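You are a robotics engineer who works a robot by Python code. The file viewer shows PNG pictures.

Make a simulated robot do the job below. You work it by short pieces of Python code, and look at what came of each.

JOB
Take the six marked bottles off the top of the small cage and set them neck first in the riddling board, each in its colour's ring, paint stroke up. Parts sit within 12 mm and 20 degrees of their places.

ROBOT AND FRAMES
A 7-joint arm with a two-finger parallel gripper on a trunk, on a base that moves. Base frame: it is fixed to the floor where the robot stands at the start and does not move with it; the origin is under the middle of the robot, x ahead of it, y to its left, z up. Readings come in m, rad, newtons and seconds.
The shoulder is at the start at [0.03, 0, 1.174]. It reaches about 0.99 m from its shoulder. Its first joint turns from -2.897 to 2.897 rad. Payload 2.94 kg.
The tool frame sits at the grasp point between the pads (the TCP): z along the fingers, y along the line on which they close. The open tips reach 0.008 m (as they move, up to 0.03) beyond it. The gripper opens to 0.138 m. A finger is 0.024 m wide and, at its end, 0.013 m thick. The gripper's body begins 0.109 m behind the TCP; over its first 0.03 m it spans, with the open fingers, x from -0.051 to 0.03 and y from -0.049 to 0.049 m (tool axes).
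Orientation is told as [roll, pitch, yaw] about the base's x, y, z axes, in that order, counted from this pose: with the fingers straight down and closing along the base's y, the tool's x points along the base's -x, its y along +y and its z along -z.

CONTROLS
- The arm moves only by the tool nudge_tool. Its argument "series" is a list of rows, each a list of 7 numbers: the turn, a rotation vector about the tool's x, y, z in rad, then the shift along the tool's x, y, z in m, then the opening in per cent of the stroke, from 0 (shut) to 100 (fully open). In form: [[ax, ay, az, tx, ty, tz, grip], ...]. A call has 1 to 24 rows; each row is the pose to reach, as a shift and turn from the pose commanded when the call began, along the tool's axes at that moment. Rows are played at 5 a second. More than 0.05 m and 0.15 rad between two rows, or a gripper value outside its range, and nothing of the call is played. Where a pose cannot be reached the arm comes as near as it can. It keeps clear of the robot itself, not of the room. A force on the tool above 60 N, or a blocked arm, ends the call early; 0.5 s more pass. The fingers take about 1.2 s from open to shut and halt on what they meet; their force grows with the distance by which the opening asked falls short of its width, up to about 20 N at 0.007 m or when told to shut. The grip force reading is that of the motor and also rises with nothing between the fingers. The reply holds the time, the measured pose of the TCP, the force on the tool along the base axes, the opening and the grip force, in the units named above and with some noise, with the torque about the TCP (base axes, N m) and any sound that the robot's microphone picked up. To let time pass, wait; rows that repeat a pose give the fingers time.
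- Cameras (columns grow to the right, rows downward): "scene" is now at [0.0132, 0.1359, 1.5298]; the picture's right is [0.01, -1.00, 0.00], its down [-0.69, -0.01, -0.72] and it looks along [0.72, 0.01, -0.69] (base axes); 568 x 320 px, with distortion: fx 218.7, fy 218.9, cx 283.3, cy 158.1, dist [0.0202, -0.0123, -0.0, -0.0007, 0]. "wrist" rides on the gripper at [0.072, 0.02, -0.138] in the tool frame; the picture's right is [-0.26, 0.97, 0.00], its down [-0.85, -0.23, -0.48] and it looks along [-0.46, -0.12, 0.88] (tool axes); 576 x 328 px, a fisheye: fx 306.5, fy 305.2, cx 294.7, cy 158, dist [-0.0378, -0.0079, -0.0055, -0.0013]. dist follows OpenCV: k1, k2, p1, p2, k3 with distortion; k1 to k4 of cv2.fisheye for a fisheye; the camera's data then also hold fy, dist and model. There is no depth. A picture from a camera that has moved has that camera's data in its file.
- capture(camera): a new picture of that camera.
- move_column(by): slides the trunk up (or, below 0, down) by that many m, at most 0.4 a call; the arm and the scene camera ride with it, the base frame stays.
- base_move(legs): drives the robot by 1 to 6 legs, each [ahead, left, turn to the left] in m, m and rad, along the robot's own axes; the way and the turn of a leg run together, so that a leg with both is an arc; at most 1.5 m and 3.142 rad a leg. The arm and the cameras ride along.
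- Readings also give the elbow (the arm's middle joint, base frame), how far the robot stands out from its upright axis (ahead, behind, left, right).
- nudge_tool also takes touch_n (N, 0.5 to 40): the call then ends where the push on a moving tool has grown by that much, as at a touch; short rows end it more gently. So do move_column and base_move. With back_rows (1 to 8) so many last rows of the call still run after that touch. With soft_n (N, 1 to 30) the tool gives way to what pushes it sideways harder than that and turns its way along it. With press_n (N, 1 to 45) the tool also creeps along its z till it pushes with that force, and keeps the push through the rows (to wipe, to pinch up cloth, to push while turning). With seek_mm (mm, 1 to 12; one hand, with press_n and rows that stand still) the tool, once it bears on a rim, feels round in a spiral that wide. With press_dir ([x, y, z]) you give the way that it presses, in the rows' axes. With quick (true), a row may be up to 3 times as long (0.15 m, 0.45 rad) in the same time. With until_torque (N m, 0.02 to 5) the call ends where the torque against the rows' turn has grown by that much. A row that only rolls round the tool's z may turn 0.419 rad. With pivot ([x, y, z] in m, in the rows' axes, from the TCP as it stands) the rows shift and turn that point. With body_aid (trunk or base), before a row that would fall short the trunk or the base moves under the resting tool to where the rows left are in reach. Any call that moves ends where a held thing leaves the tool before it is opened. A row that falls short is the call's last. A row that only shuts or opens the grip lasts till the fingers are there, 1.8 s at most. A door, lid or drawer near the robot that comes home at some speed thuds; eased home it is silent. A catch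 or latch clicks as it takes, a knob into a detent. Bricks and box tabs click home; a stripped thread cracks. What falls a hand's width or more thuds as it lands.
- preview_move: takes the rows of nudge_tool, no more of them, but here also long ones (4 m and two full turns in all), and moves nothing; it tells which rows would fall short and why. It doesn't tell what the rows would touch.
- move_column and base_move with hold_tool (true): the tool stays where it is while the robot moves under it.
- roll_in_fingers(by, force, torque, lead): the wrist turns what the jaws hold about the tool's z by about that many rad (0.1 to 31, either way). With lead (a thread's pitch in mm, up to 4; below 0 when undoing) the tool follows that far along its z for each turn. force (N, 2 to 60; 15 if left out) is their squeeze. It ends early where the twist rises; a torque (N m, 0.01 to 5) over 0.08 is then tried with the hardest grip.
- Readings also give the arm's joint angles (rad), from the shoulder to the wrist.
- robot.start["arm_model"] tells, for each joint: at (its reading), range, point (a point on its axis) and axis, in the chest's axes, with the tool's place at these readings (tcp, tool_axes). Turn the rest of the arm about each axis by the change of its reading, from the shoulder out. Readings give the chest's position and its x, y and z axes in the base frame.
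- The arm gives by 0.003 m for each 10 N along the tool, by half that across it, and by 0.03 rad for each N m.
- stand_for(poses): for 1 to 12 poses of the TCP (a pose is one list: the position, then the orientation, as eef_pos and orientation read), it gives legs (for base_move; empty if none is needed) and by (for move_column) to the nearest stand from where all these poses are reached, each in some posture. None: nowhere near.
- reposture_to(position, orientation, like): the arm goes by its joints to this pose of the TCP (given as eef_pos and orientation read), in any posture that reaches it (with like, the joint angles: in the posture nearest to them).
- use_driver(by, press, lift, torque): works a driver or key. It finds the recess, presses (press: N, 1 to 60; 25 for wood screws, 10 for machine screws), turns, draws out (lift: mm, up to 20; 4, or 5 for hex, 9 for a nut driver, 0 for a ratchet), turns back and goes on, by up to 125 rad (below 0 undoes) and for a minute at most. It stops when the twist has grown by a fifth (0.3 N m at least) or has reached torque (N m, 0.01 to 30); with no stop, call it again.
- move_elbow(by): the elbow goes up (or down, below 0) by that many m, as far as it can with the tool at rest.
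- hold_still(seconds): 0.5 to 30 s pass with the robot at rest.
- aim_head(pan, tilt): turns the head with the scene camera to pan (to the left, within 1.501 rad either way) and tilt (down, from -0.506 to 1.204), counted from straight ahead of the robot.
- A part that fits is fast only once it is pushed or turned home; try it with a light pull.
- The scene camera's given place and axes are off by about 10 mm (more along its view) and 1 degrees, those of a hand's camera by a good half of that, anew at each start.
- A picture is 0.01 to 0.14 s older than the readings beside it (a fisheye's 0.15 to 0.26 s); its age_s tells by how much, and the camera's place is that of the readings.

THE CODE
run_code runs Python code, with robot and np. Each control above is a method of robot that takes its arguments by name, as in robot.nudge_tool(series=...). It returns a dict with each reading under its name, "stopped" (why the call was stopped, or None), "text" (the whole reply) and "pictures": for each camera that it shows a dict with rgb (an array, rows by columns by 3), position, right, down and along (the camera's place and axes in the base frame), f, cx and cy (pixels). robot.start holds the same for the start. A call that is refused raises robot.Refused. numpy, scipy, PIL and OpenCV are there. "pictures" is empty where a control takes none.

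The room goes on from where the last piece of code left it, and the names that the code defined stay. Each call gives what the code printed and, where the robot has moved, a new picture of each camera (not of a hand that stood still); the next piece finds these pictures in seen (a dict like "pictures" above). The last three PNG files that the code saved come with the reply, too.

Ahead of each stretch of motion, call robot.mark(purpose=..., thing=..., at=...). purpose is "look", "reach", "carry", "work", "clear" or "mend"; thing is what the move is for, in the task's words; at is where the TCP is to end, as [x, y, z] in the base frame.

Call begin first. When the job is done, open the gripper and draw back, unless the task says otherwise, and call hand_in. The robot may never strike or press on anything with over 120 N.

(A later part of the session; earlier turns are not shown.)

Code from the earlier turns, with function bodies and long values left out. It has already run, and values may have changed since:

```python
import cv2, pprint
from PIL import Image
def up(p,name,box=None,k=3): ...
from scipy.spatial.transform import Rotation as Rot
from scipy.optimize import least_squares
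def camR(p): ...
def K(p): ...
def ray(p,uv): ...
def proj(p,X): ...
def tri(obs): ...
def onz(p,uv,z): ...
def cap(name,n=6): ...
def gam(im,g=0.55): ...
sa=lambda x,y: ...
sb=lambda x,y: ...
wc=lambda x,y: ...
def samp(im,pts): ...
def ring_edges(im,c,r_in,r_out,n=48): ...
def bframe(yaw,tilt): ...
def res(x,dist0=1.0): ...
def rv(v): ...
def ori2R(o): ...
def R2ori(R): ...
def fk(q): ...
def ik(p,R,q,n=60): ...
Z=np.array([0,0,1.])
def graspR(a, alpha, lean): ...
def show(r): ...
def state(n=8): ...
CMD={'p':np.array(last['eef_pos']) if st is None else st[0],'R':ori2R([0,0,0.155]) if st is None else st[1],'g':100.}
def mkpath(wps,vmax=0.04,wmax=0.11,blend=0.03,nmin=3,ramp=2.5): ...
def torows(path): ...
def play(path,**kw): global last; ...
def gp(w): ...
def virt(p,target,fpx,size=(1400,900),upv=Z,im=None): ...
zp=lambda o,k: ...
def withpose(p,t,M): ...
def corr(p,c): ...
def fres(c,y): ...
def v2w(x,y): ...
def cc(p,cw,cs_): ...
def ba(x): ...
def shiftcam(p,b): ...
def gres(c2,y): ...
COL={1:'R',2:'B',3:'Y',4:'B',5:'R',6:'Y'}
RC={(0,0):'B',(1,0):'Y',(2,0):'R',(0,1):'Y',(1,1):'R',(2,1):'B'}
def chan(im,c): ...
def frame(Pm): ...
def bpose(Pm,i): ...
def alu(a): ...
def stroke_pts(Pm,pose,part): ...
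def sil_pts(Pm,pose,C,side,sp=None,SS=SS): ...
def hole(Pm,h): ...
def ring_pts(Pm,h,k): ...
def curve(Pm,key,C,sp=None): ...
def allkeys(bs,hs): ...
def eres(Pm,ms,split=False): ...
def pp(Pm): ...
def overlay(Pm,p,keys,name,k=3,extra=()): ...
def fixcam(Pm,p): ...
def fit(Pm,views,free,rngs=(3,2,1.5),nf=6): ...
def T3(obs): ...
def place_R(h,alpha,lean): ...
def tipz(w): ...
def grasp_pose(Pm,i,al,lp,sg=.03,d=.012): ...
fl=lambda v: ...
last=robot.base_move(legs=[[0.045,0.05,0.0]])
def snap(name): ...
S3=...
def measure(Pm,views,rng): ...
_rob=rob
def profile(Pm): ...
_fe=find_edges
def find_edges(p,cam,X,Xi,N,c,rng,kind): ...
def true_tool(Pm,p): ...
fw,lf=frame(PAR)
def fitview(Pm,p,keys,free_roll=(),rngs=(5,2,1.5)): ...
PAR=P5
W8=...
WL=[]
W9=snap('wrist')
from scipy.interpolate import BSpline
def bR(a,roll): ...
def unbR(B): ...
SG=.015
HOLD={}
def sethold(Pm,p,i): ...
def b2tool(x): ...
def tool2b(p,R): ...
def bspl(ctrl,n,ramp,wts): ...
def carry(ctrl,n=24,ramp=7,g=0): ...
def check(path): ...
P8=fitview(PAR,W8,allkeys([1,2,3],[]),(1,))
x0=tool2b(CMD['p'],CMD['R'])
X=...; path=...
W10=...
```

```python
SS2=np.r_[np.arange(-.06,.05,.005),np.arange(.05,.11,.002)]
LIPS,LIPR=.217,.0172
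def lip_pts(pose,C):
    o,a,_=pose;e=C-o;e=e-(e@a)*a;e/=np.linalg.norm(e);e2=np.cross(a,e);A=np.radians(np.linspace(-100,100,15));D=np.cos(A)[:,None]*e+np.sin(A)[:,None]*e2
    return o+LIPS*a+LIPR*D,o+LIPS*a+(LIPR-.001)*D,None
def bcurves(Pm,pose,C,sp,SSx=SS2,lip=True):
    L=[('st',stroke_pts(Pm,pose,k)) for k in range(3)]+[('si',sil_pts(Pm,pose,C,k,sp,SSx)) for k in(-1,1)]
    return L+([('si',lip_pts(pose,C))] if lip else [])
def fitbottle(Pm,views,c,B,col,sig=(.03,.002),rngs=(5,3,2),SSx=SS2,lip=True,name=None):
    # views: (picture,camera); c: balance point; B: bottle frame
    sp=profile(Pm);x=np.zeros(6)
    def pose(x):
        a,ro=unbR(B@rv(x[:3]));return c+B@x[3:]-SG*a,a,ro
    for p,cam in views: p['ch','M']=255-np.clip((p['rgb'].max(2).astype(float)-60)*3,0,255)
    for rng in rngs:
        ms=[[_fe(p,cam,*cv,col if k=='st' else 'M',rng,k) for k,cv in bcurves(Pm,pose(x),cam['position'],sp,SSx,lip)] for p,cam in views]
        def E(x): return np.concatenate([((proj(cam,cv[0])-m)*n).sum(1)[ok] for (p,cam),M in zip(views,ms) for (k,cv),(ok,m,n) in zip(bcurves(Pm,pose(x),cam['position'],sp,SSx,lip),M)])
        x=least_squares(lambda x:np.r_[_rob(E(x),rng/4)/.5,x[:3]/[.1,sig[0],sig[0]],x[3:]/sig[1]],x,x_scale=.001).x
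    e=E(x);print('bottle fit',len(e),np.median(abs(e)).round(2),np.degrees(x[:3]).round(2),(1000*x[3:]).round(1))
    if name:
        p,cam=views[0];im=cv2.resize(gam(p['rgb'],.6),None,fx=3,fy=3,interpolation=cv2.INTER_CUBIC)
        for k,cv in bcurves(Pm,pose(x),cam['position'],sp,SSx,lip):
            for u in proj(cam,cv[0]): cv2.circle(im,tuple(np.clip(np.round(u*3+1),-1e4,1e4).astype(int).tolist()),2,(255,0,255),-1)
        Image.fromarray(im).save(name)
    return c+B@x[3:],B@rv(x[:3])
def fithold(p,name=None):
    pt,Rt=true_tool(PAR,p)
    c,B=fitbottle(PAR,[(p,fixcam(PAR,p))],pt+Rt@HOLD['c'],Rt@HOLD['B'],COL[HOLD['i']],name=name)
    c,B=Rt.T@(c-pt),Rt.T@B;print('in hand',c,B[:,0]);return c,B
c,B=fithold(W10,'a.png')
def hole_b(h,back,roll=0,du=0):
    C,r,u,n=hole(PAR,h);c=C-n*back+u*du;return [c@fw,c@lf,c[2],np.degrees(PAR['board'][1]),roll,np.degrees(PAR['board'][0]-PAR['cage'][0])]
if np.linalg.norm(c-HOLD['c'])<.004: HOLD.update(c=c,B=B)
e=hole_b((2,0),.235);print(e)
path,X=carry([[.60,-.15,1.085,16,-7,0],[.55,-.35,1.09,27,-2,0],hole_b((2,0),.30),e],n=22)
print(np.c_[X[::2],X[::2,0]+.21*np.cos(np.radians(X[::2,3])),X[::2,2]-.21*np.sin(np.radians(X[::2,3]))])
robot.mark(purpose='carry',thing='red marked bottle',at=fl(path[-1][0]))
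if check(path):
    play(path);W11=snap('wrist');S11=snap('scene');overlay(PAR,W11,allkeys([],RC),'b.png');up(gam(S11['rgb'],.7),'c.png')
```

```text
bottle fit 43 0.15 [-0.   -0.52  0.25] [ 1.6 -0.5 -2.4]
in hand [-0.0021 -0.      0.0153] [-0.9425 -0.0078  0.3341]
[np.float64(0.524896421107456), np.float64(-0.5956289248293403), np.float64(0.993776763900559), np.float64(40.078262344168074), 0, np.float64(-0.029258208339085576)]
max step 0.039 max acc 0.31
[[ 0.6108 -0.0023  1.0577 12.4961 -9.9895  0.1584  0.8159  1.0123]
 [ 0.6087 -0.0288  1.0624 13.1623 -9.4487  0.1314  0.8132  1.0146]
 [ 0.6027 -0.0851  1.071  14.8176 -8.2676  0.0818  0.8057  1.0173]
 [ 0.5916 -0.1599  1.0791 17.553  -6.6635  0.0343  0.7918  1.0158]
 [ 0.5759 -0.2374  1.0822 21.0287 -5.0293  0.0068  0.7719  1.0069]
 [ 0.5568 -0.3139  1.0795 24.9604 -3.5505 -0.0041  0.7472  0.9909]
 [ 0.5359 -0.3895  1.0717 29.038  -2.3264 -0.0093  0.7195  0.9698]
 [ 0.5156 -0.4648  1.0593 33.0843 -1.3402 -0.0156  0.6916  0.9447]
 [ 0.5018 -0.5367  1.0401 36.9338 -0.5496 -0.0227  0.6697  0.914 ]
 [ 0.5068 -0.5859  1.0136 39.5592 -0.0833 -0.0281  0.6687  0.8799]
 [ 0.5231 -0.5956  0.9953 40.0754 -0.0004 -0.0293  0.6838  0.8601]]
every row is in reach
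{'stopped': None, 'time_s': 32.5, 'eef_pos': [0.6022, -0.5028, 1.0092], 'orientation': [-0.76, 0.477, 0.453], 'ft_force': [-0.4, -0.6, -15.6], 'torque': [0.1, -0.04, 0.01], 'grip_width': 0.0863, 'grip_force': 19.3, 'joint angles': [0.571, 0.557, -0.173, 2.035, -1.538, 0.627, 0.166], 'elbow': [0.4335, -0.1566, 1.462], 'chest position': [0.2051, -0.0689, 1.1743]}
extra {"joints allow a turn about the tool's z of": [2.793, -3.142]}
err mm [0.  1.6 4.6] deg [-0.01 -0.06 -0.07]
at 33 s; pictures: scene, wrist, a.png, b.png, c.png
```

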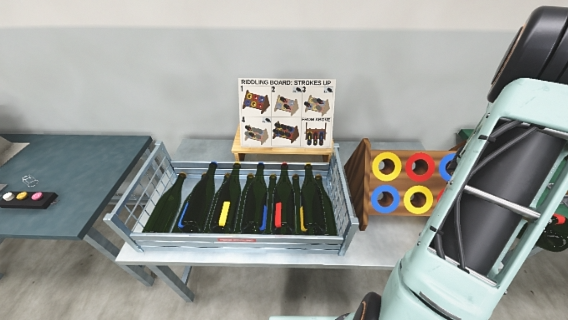

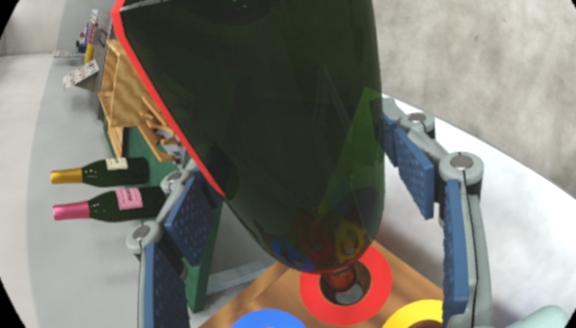

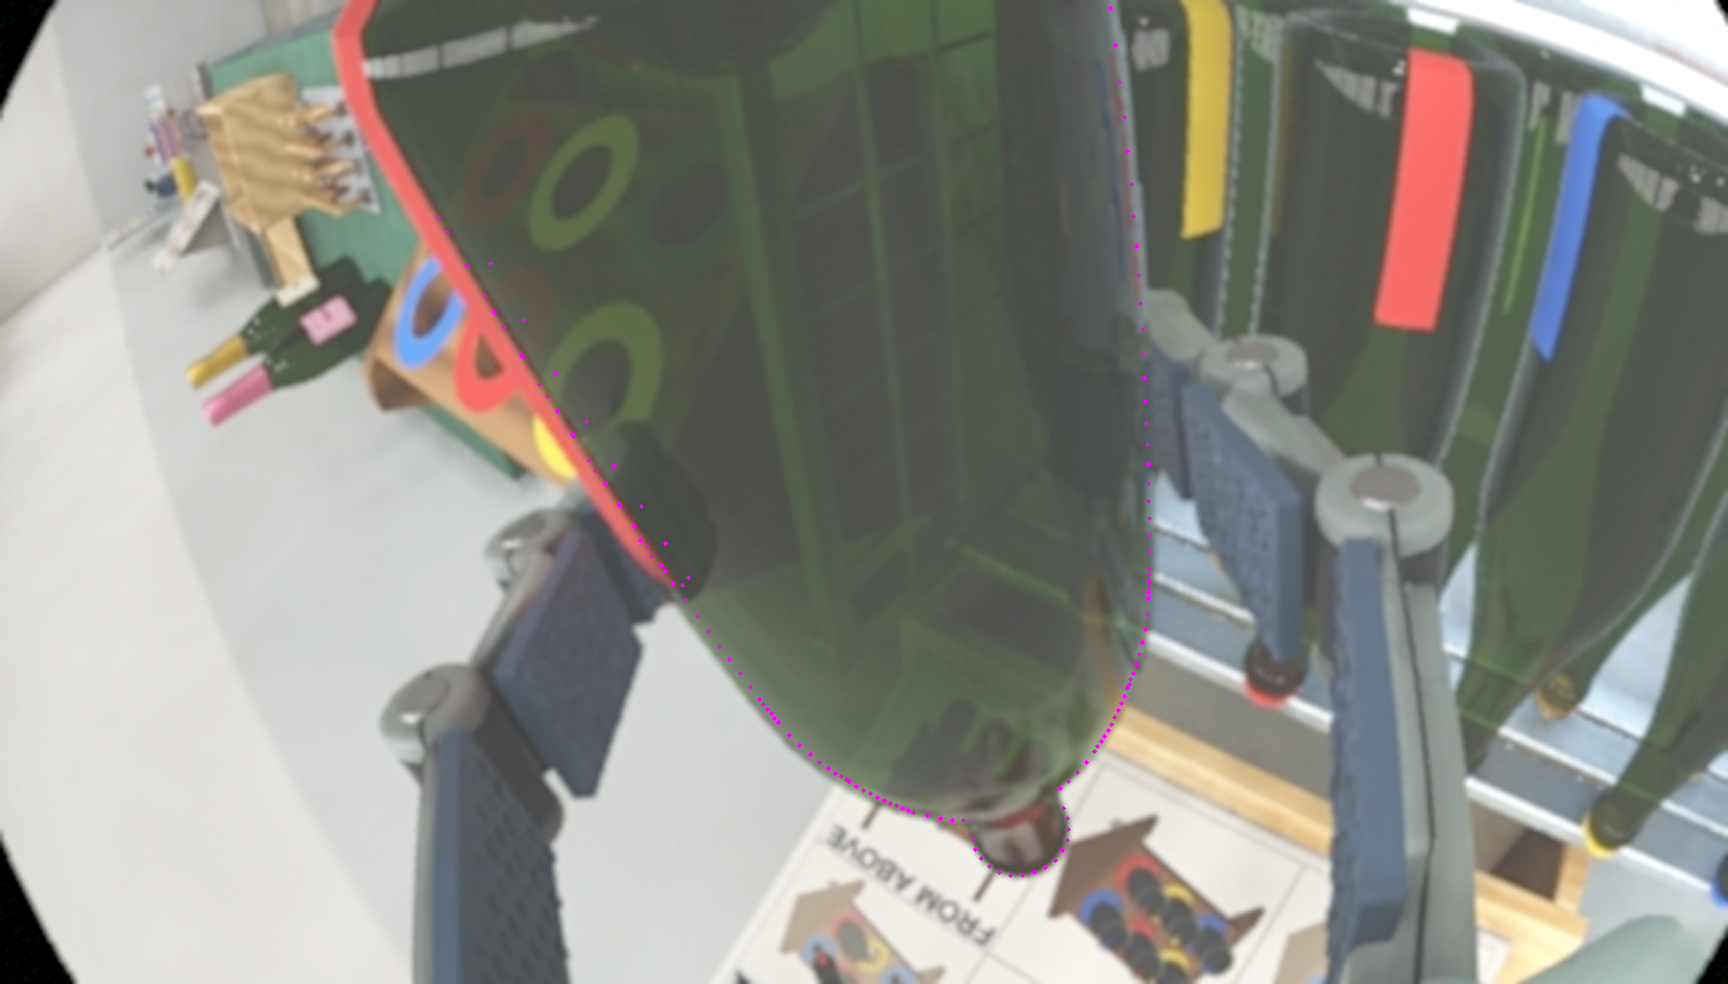

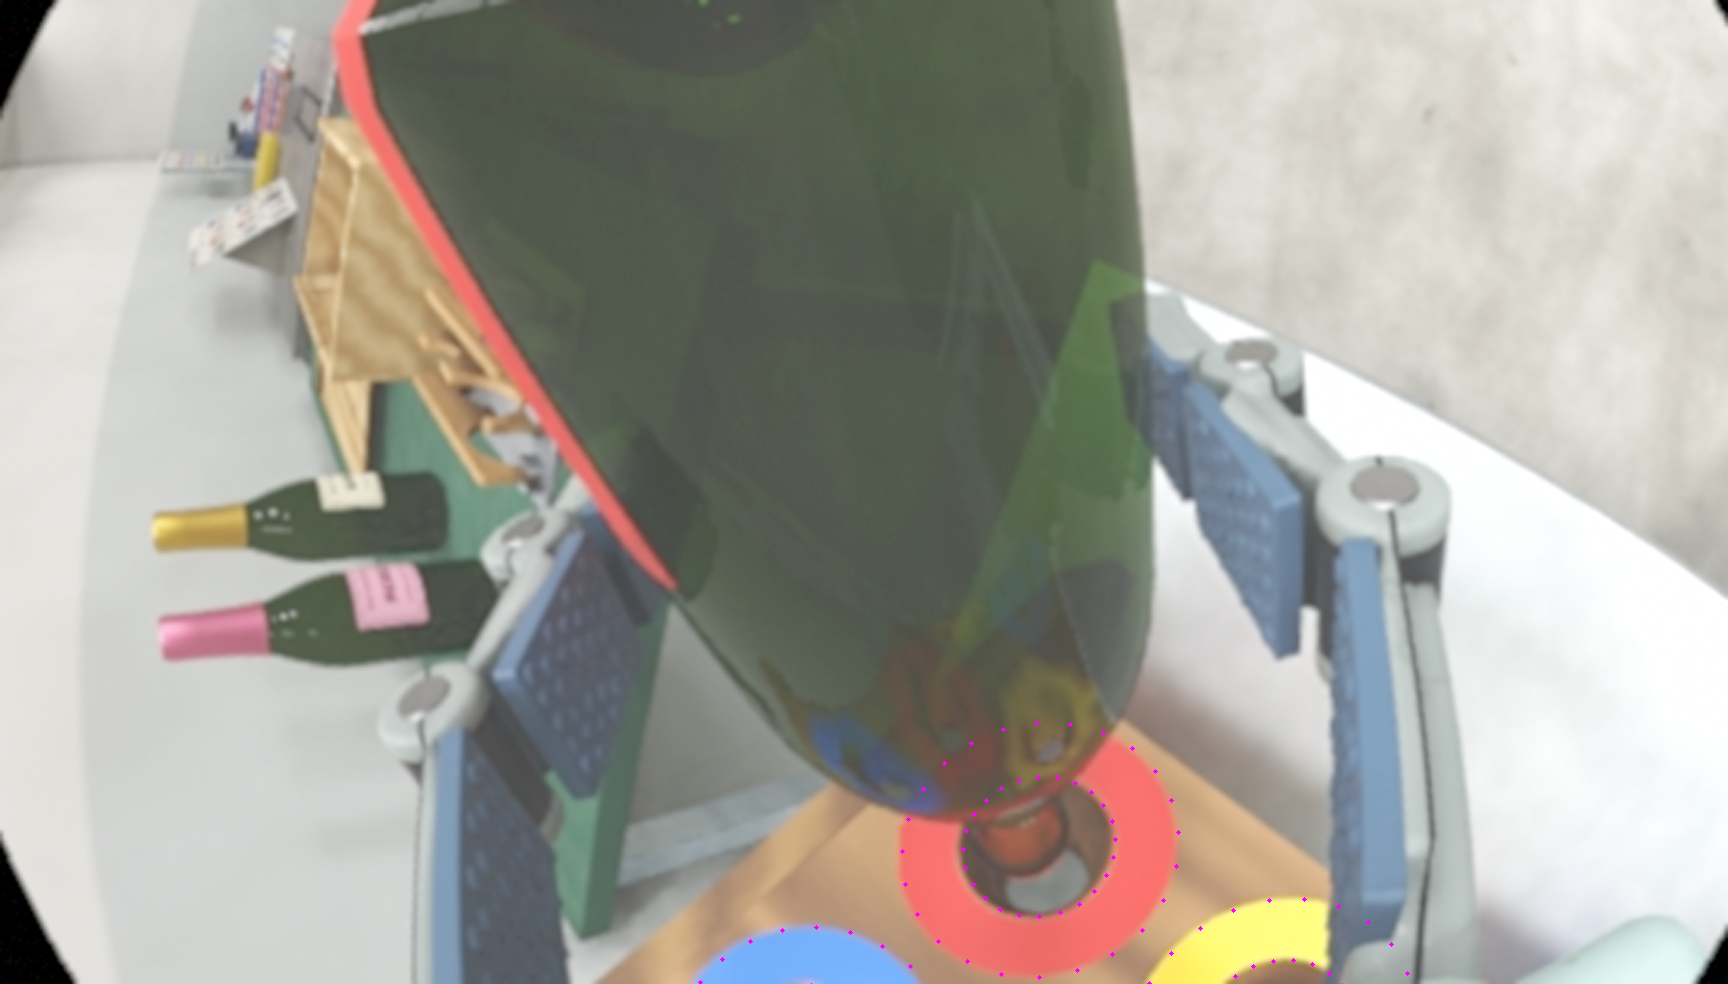

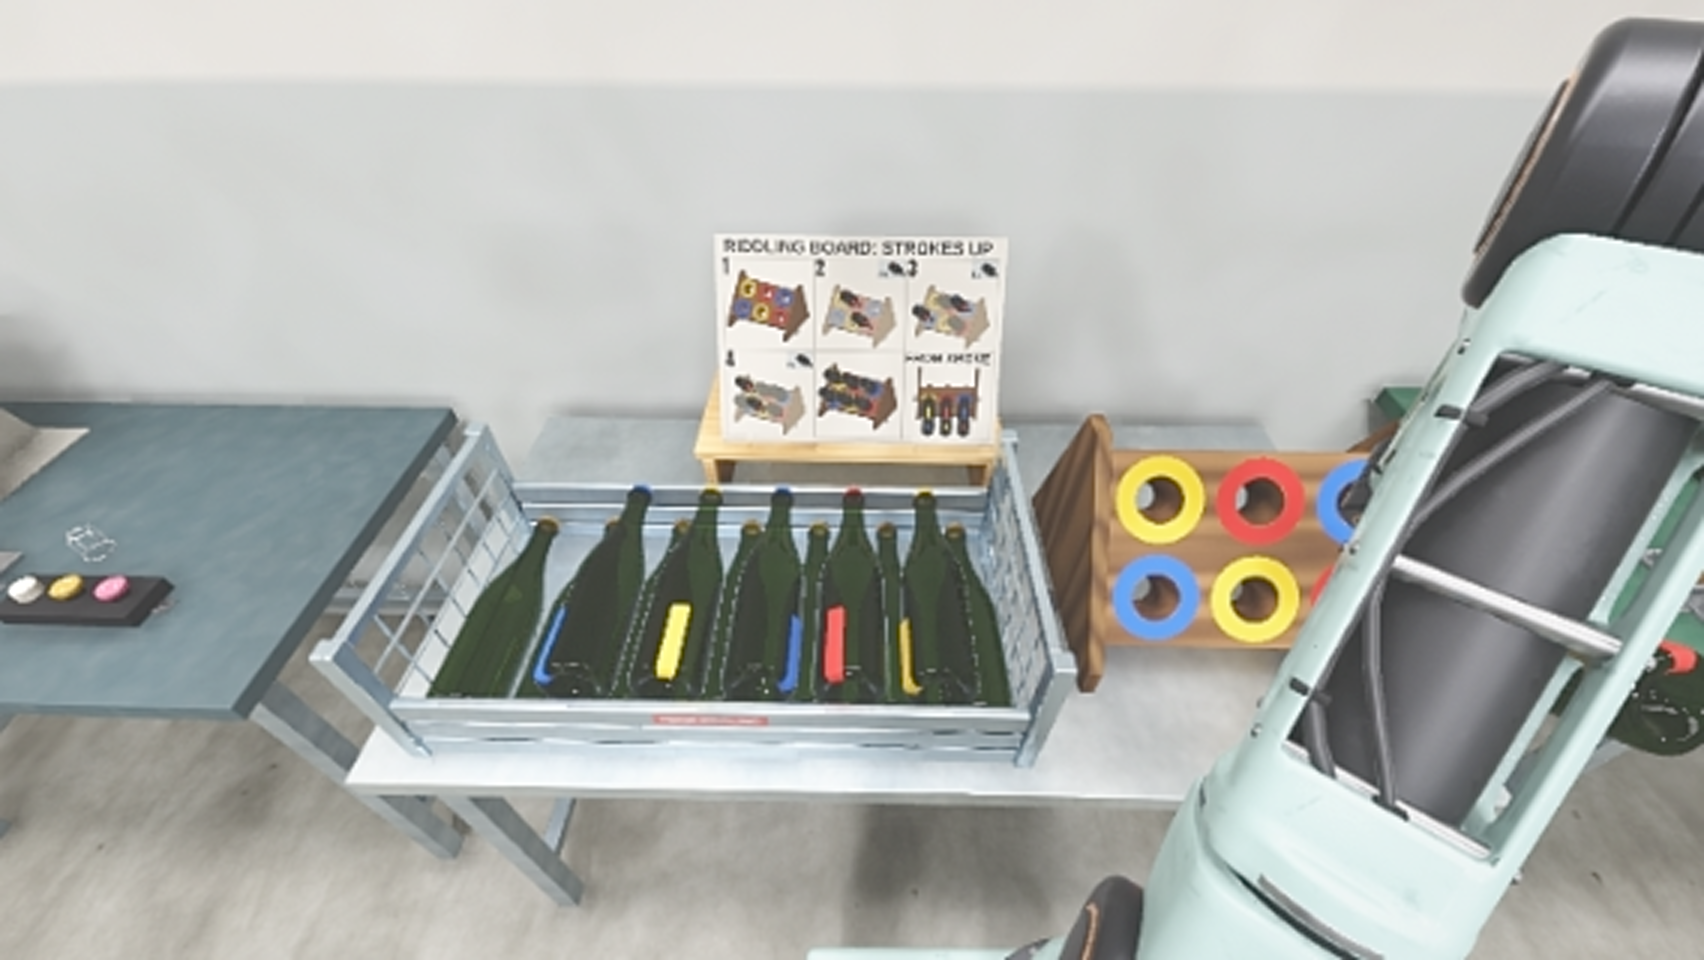

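```python
sethold(P8,W8,1)
c,B=fithold(W11,'a.png');HOLD.update(c=c,B=B)
P11=fitview(PAR,W11,allkeys([],RC),rngs=(2,1.5))
pt,Rt=true_tool(P11,W11);print(tool2b(pt,Rt),np.array(hole_b((2,0),.235)))
C,r,u,n=hole(PAR,(2,0));cam=fixcam(P11,W11)
im=cv2.resize(gam(W11['rgb'],.7)[235:328,290:400],None,fx=10,fy=10,interpolation=cv2.INTER_CUBIC)
A=np.linspace(0,2*np.pi,60)
for dep,rad,colr in((.06,.02,(255,0,255)),(.09,.02,(0,255,255))):
    for q in proj(cam,C+n*dep+rad*(np.cos(A)[:,None]*r+np.sin(A)[:,None]*u)): cv2.circle(im,tuple(np.round((q-[290,235]+.5)*10).astype(int).tolist()),2,colr,-1)
Image.fromarray(im).save('b.png')
cam=fixcam(PAR,S3);im=cv2.resize(gam(S3['rgb'],.7)[145:220,365:475],None,fx=12,fy=12,interpolation=cv2.INTER_CUBIC)
for h in RC:
  C,r,u,n=hole(PAR,h)
  for dep,rad,colr in((.06,.02,(255,0,255)),(.09,.02,(0,255,255))):
    for q in proj(cam,C+n*dep+rad*(np.cos(A)[:,None]*r+np.sin(A)[:,None]*u)): cv2.circle(im,tuple(np.round((q-[365,145]+.5)*12).astype(int).tolist()),1,colr,-1)
Image.fromarray(im).save('c.png')
```

```text
hold [-0.0013 -0.0017  0.0131] [-0.9395 -0.0031  0.3425]
bottle fit 48 0.16 [-1.15  0.1  -0.35] [-0.8  2.7  0. ]
in hand [-0.0012 -0.0001  0.0107] [-0.9375 -0.0054  0.3481]
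fit 47 0.24 [-0.      0.0017 -0.0001  0.0011  0.0011  0.0017] roll [-46.4  46.8 -11.6 -64.8  24.3  69.1] s [0.6537 0.6493 0.6491 0.6496 0.649  0.6488]
[ 0.5278 -0.5909  1.0006 40.5488  1.7488 -0.7965] [ 0.5249 -0.5956  0.9938 40.0783  0.     -0.0293]
at 33 s; pictures: a.png, b.png, c.png
```

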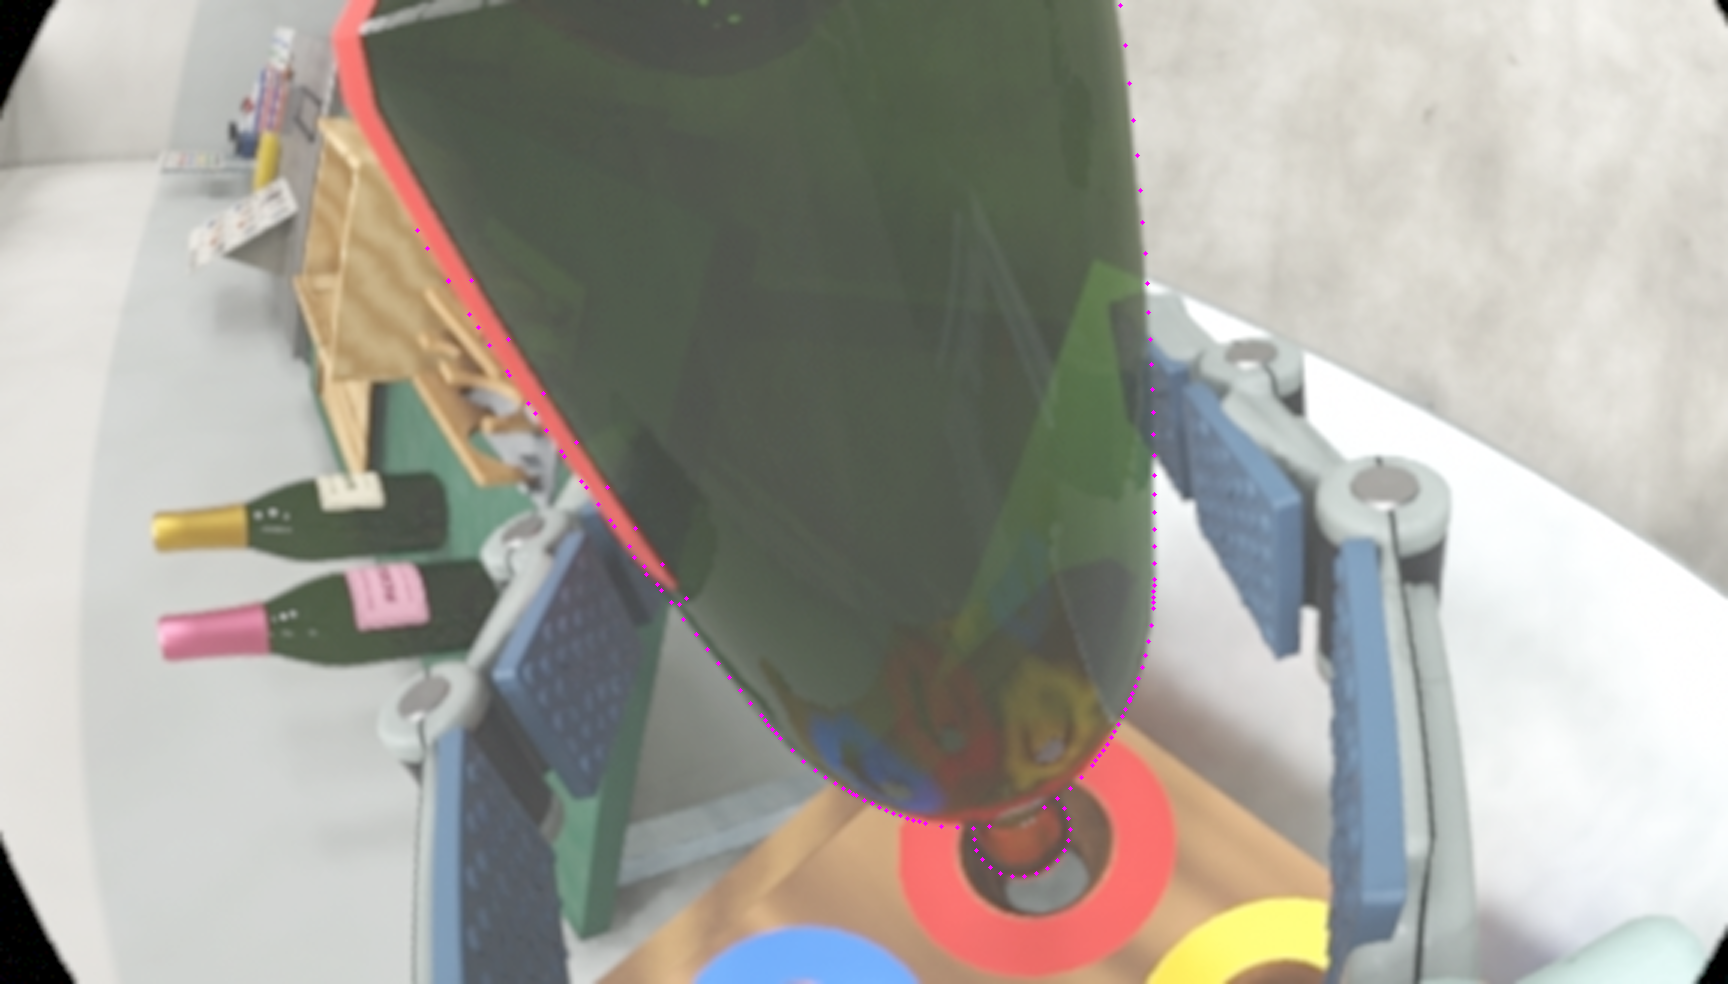

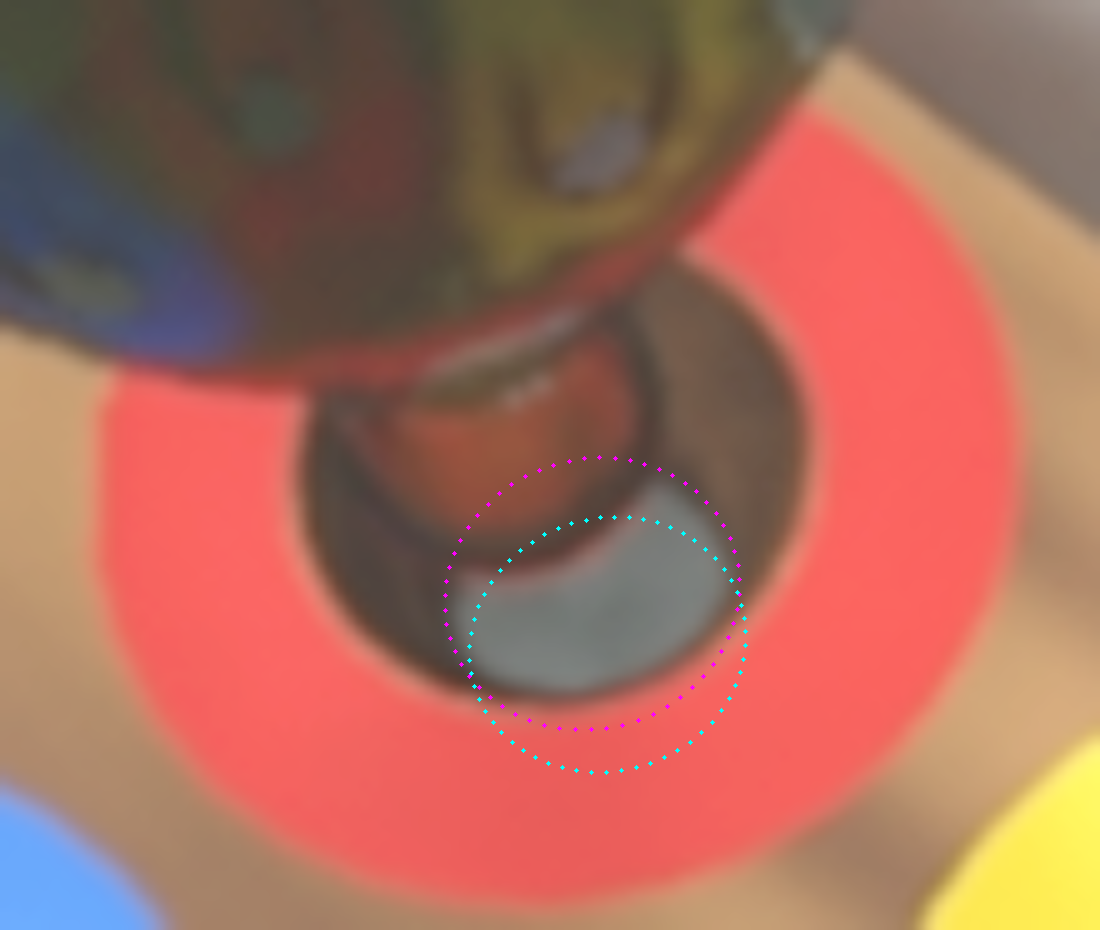

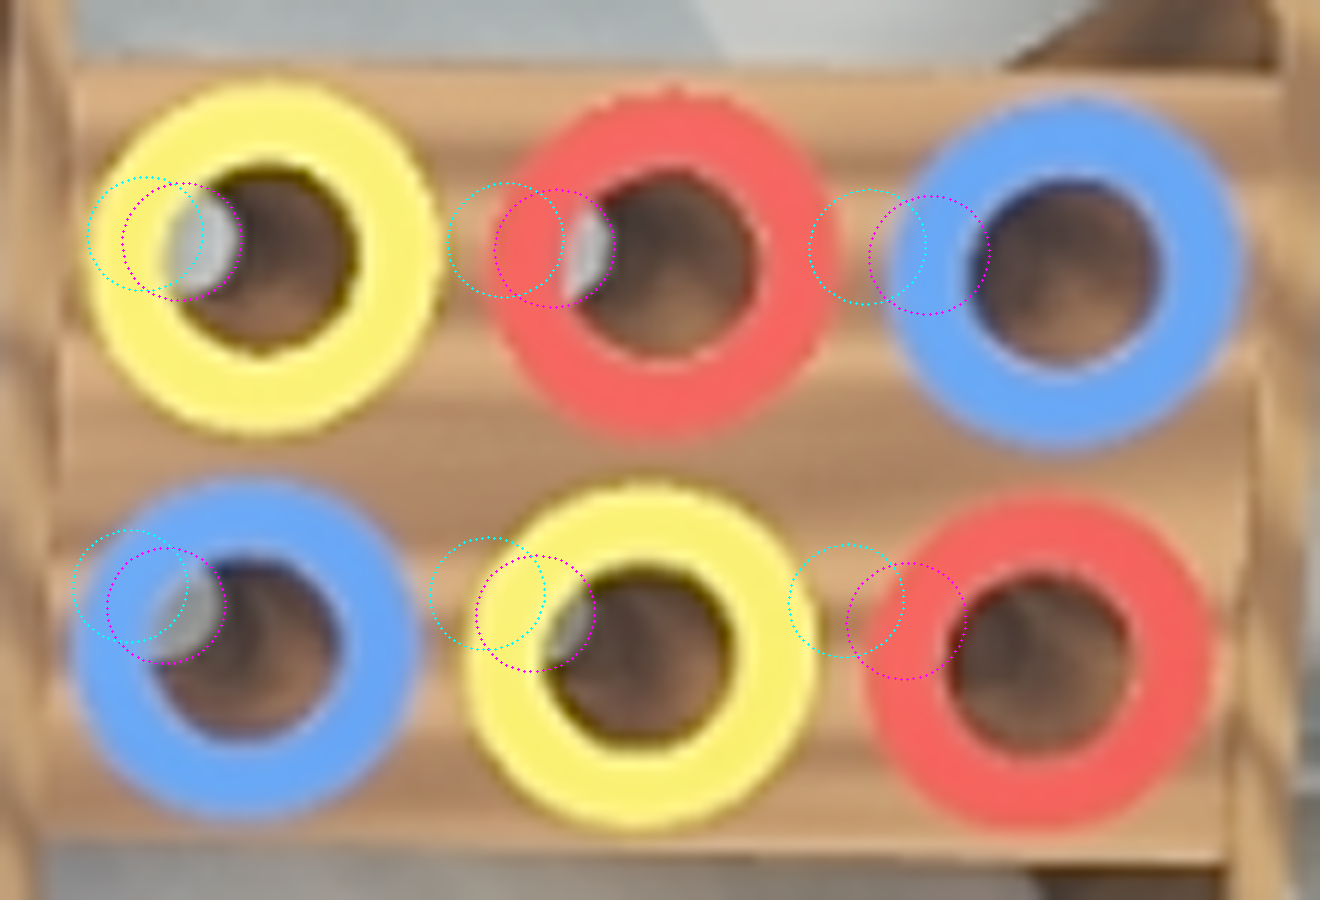

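```python
HOLD['c']=np.array([-.0015,0,.0128]);a=np.array([-.940,-.0065,.3415]);a/=np.linalg.norm(a);HOLD['B']=rv(np.cross(HOLD['B'][:,0],a))@HOLD['B']
CMD.update(p=pt,R=Rt);print(tool2b(pt,Rt))
h=(2,0)
path=mkpath([(*b2tool(hole_b(h,.205)),0),(*b2tool(hole_b(h,.07)),0)],vmax=.02,blend=.005,ramp=1)
robot.mark(purpose='carry',thing='red marked bottle',at=fl(b2tool(hole_b(h,.08))[0]))
if check(path):
    play(path,touch_n=5)
def inhole(h,p,R):
    C,r,u,n=hole(PAR,h);c=p+R@HOLD['c'];a,ro=unbR(R@HOLD['B']);M=np.stack([r,u,n])
    print('balance pt (right,up,in) mm',(1000*M@(c-C)).round(1),'at face',(1000*M@(c+a*((C-c)@n)-C)).round(1),'lip',(1000*M@(c+a*.202-C)).round(1),'roll',np.degrees(ro).round(1))
    print('contact force (right,up,in)',(M@(np.array(last['ft_force'])+Z*15.5)).round(1))
inhole(h,np.array(last['eef_pos']),ori2R(last['orientation']))
W12=snap('wrist');overlay(PAR,W12,allkeys([],RC),'a.png')
```

```text
[ 0.5278 -0.5923  0.9991 40.2619  1.5022 -0.4161]
every row is in reach
time_s: 39.0
eef_pos: [0.7021, -0.4932, 0.9141]
orientation: [-0.746, 0.476, 0.444]
ft_force: [-1.9, -0.3, -15.1]
torque: [0.08, 0.02, -0.11]
grip_width: 0.0863
grip_force: 19.2
joint angles: [0.536, 0.904, -0.079, 1.676, -1.403, 0.723, 0.14]
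elbow: [0.5168, -0.1821, 1.3701]
joints allow a turn about the tool's z of: [4.712, -3.142]
trunk travel left (down, up): [-0.394, 0.06]
robot x, y, heading: [0.201, -0.0664, 0.157]
stands out: [0.515, 0.283, 0.283, 0.552]
chest position: [0.2047, -0.0701, 1.1732]
chest axes: [[0.9879, 0.1548, -0.001], [-0.1548, 0.9879, 0.0014], [0.0012, -0.0012, 1.0]]
head pan, tilt: [0.01, 0.764]
stopped in row 9: the force on the tool changed by as much as was asked; the commanded pose now lies on the row's line, as far along as the tool got
{'stopped': "stopped in row 9: the force on the tool changed by as much as was asked; the commanded pose now lies on the row's line, as far along as the tool got", 'time_s': 39.0, 'eef_pos': [0.7021, -0.4932, 0.9141], 'orientation': [-0.746, 0.476, 0.444], 'ft_force': [-1.9, -0.3, -15.1], 'torque': [0.08, 0.02, -0.11], 'grip_width': 0.0863, 'grip_force': 19.2, 'joint angles': [0.536, 0.904, -0.079, 1.676, -1.403, 0.723, 0.14], 'elbow': [0.5168, -0.1821, 1.3701], 'chest position': [0.2047, -0.0701, 1.1732]}
extra {"joints allow a turn about the tool's z of": [4.712, -3.142], 'stopped in row 9': "the force on the tool changed by as much as was asked; the commanded pose now lies on the row's line, as far along as the tool got"}
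err mm [0. 0. 0.] deg [0. 0. 0.]
balance pt (right,up,in) mm [   1.1   -3.5 -101.3] at face [ 2.2 -4.2 -0. ] lip [  3.2  -5.  100.7] roll 0.5
contact force (right,up,in) [ 0.  -0.9 -1.7]
at 39 s; pictures: scene, wrist, a.png
```

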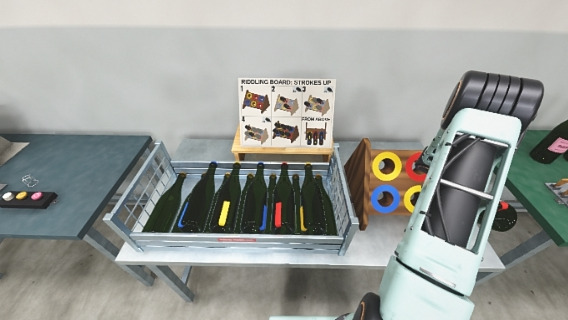

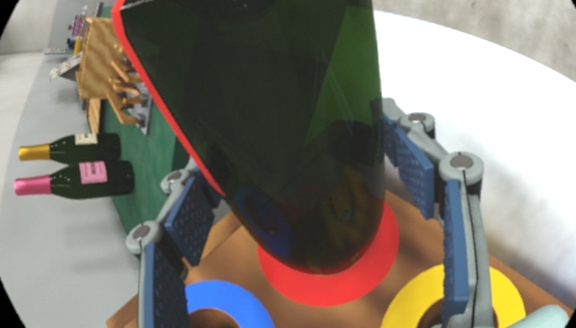

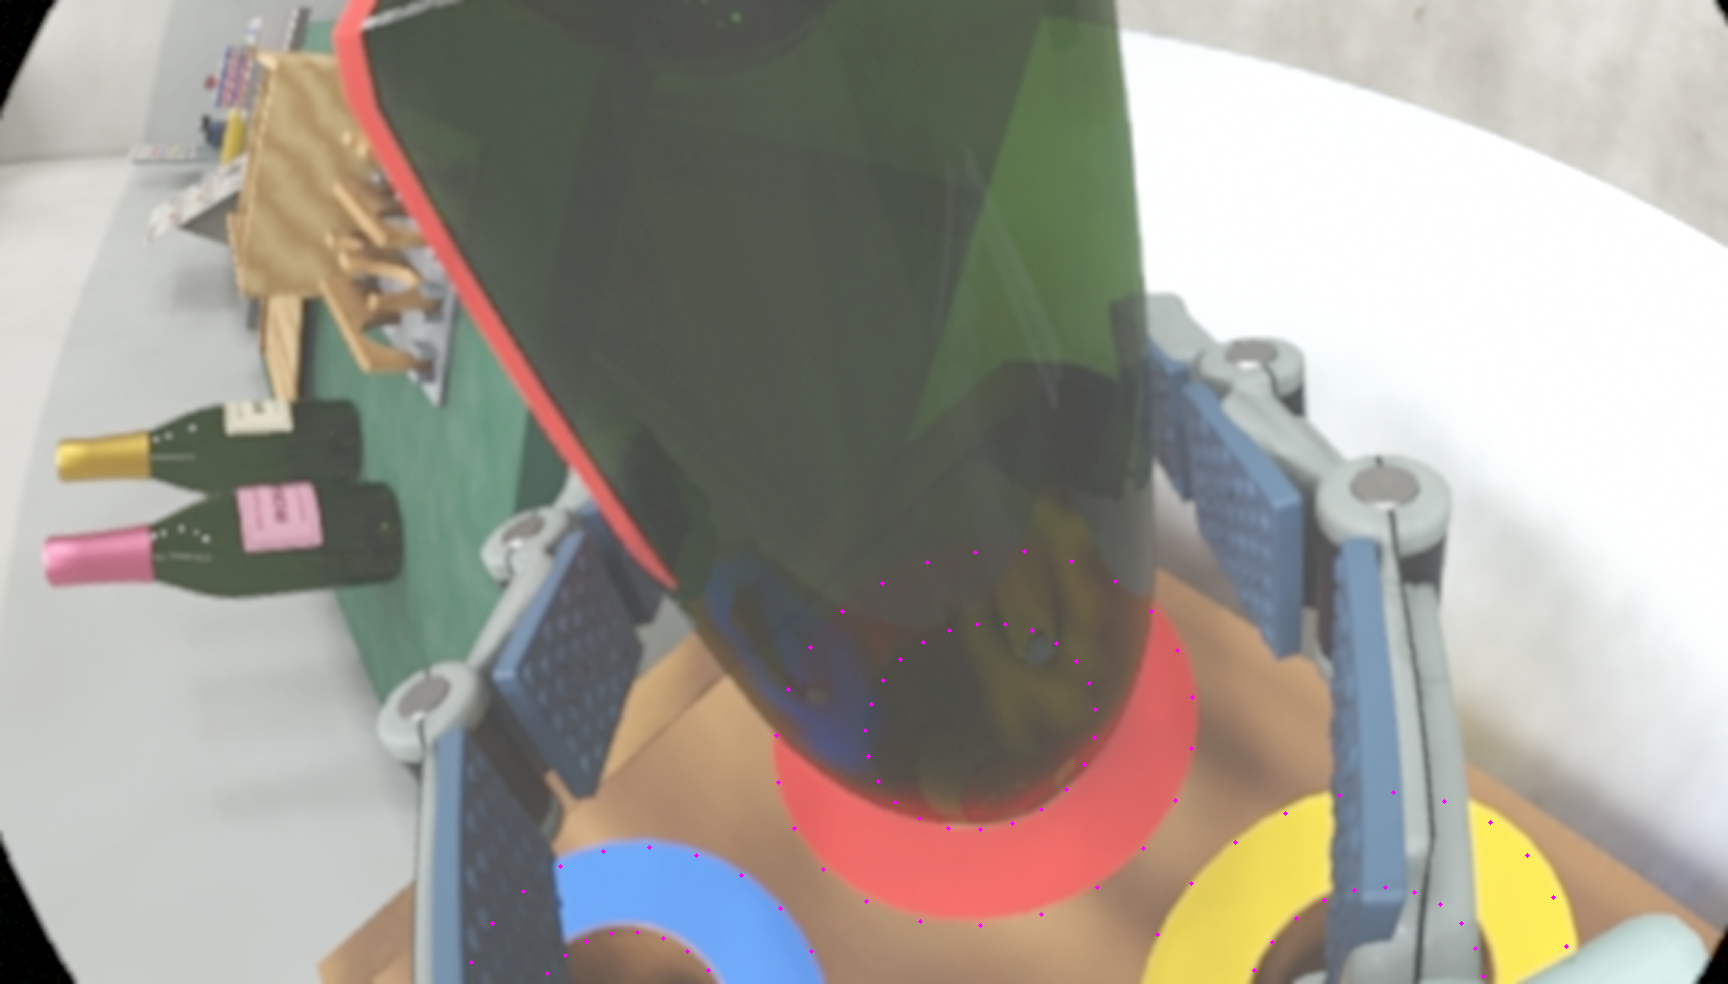

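```python
W12['near']=True
P12=fitview(PAR,W12,allkeys([],RC),rngs=(3,2,1.5))
pt,Rt=true_tool(P12,W12);inhole(h,pt,Rt)
print(1000*(pt-last['eef_pos']))
fithold(W12,'a.png');overlay(P12,W12,allkeys([],RC),'b.png')
print(profile(PAR)(np.arange(.08,.2,.01)))
```

```text
fit 45 0.3 [-0.0004 -0.0007  0.0006  0.0002  0.0028  0.0023] roll [-46.4  46.8 -11.6 -64.8  24.3  69.1] s [0.6537 0.6493 0.6491 0.6496 0.649  0.6488]
balance pt (right,up,in) mm [  0.4  -0.7 -97.3] at face [ 1.6 -1.1 -0. ] lip [  2.9  -1.6 104.7] roll 0.8
contact force (right,up,in) [ 0.  -0.9 -1.7]
[ 4.7177  1.4136 -0.497 ]
bottle fit 20 0.11 [ 5.23 -0.24  0.5 ] [ 0.1 -0.6 -1.3]
in hand [-0.0011  0.0006  0.0141] [-0.9431 -0.005   0.3325]
[0.0406 0.0386 0.0361 0.033  0.0294 0.0263 0.0233 0.0209 0.0189 0.0172 0.0161 0.0154]
at 39 s; pictures: a.png, b.png
```

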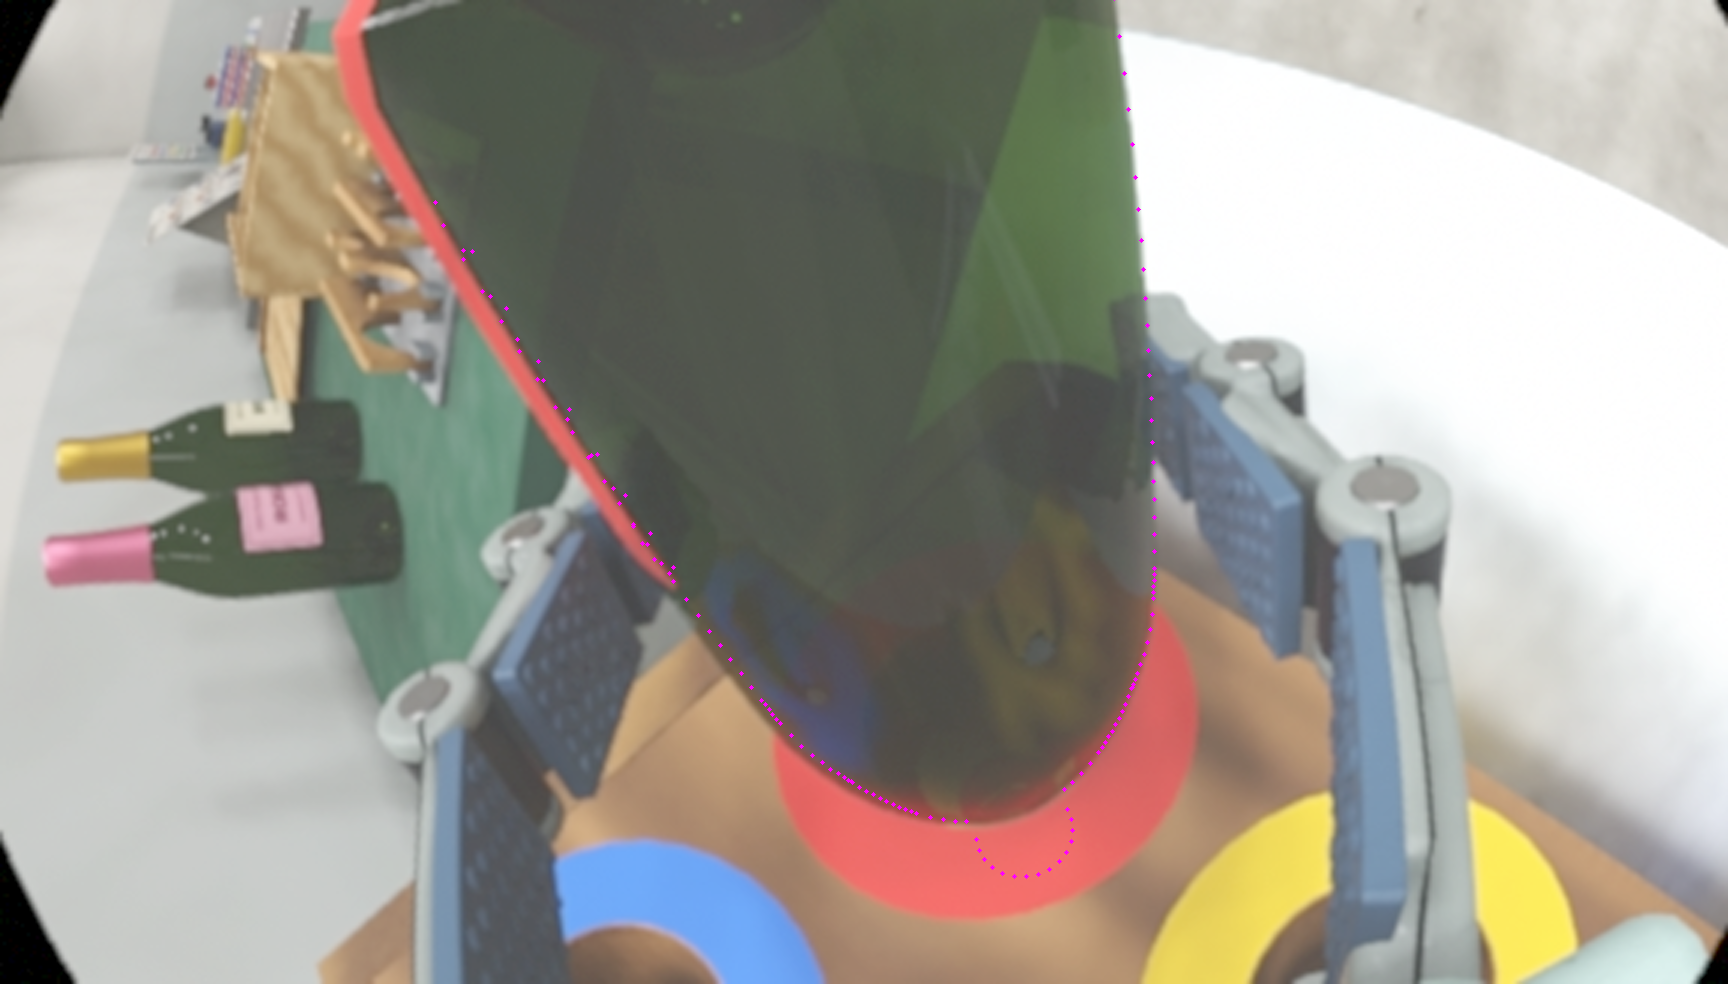

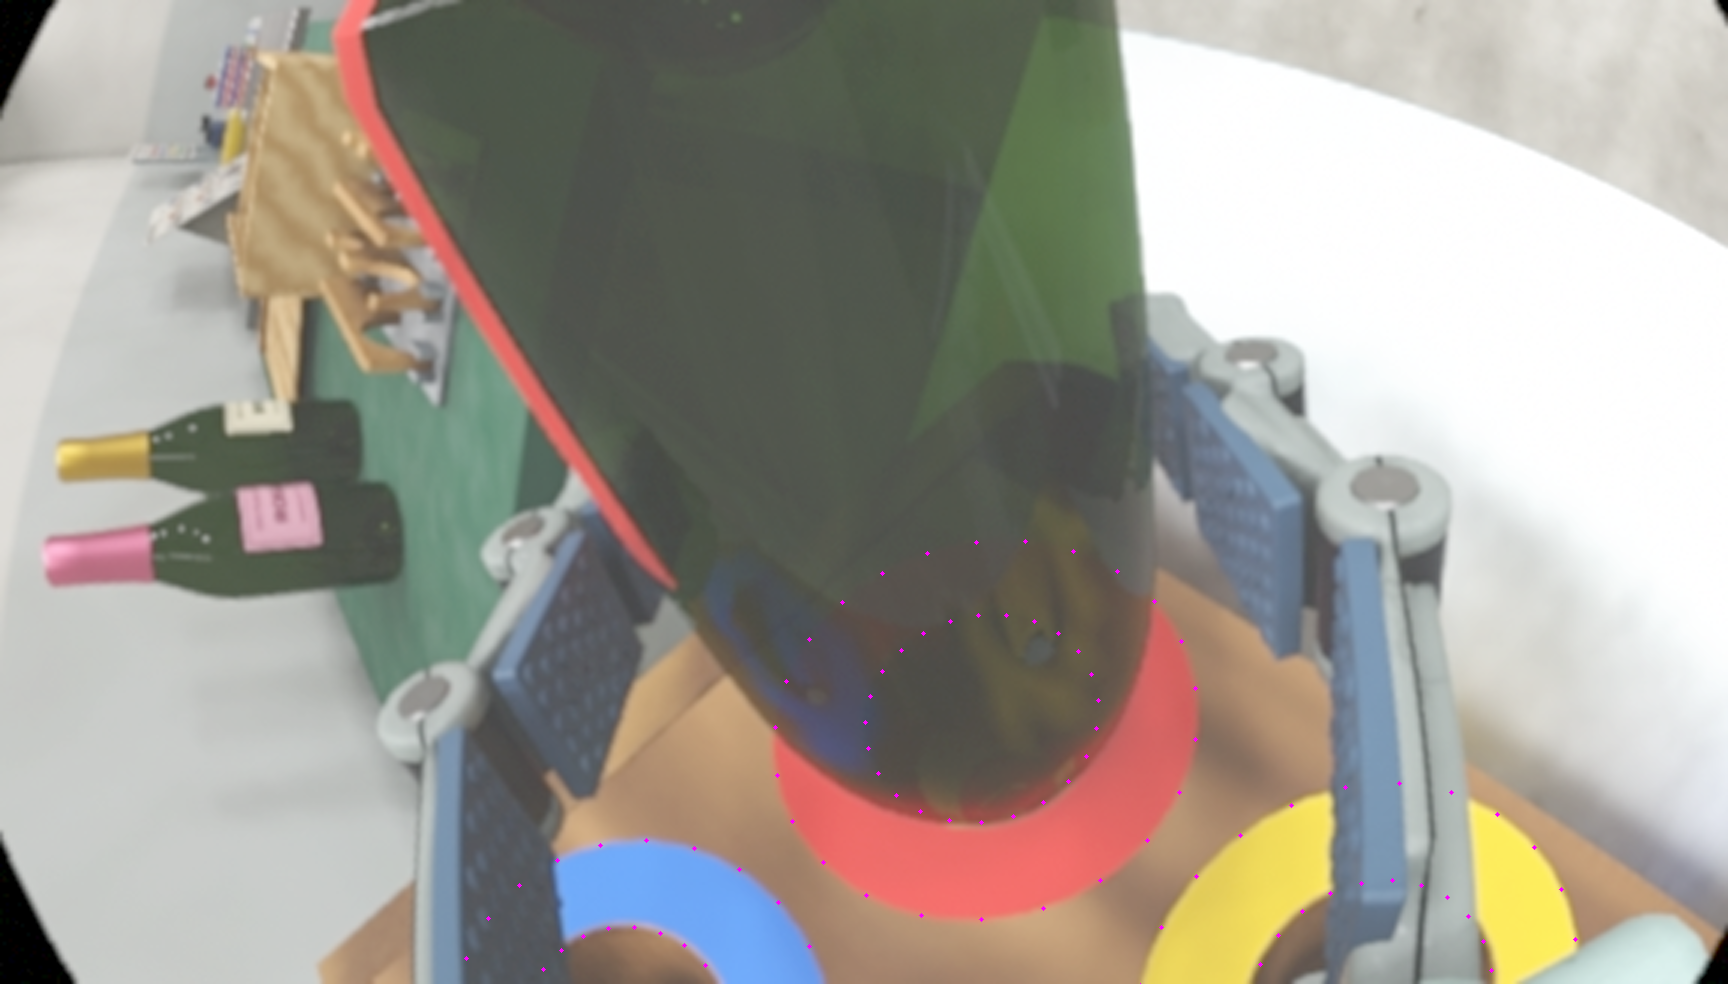

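```python
def sweep(ctrl,n=None,ramp=3,vmax=.04):
    # ctrl: (p,R,g) control poses of a smooth curve from the commanded pose
    Rb=CMD['R'];Cn=[np.r_[CMD['p'],0,0,0,CMD['g']]]+[np.r_[p,Rot.from_matrix(Rb.T@R).as_rotvec(),g] for p,R,g in ctrl]
    for m in([n] if n else range(4,49)):
        X=bspl(Cn,m,ramp,[1,1,1,.2,.2,.2,0]);D=np.diff(np.r_[[Cn[0]],X],axis=0)
        if np.linalg.norm(D[:,:3],axis=1).max()<vmax and np.linalg.norm(D[:,3:6],axis=1).max()<.135:break
    return [(x[:3],Rb@rv(x[3:6]),round(float(np.clip(x[6],0,100)),2)) for x in X]
back=CMD['p']-CMD['R'][:,2]*.12+Z*.015
robot.mark(purpose='clear',thing='red marked bottle',at=fl(back))
play([(CMD['p'],CMD['R'],gp(.11))])
W13=snap('wrist');up(gam(W13['rgb'],.6),'a.png')
if np.linalg.norm(last['ft_force'])<4:
    play(sweep([(CMD['p']-CMD['R'][:,2]*.06,CMD['R'],gp(.11)),(back,CMD['R'],gp(.11))],vmax=.03,ramp=2))
    W14=snap('wrist');W14['near']=True;up(gam(W14['rgb'],.6),'b.png')
```

```text
{'stopped': None, 'time_s': 40.3, 'eef_pos': [0.7024, -0.4916, 0.9149], 'orientation': [-0.742, 0.474, 0.455], 'ft_force': [0.4, 0.0, -0.4], 'torque': [-0.03, 0.05, -0.02], 'grip_width': 0.1098, 'grip_force': 0.0, 'joint angles': [0.539, 0.902, -0.077, 1.677, -1.401, 0.714, 0.131], 'elbow': [0.5153, -0.1814, 1.3679], 'chest position': [0.2048, -0.0698, 1.1731]}
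extra {'mean force': [-0.3, -0.04, -2.01], "joints allow a turn about the tool's z of": [4.712, -3.142]}
err mm [0.3 1.6 0.8] deg [ 0.23 -0.01  0.53]
{'stopped': None, 'time_s': 42.5, 'eef_pos': [0.7047, -0.4031, 1.0081], 'orientation': [-0.742, 0.474, 0.455], 'ft_force': [-0.4, 0.4, 0.2], 'torque': [0.04, 0.0, 0.01], 'grip_width': 0.1098, 'grip_force': 0.1, 'joint angles': [0.428, 0.651, -0.005, 1.822, -1.236, 0.874, 0.03], 'elbow': [0.4718, -0.1299, 1.44], 'chest position': [0.2047, -0.0698, 1.1731]}
extra {"joints allow a turn about the tool's z of": [4.712, -2.967]}
err mm [ 1.1 -0.8  0.7] deg [ 0.23 -0.01  0.53]
at 43 s; pictures: scene, wrist, a.png, b.png
```

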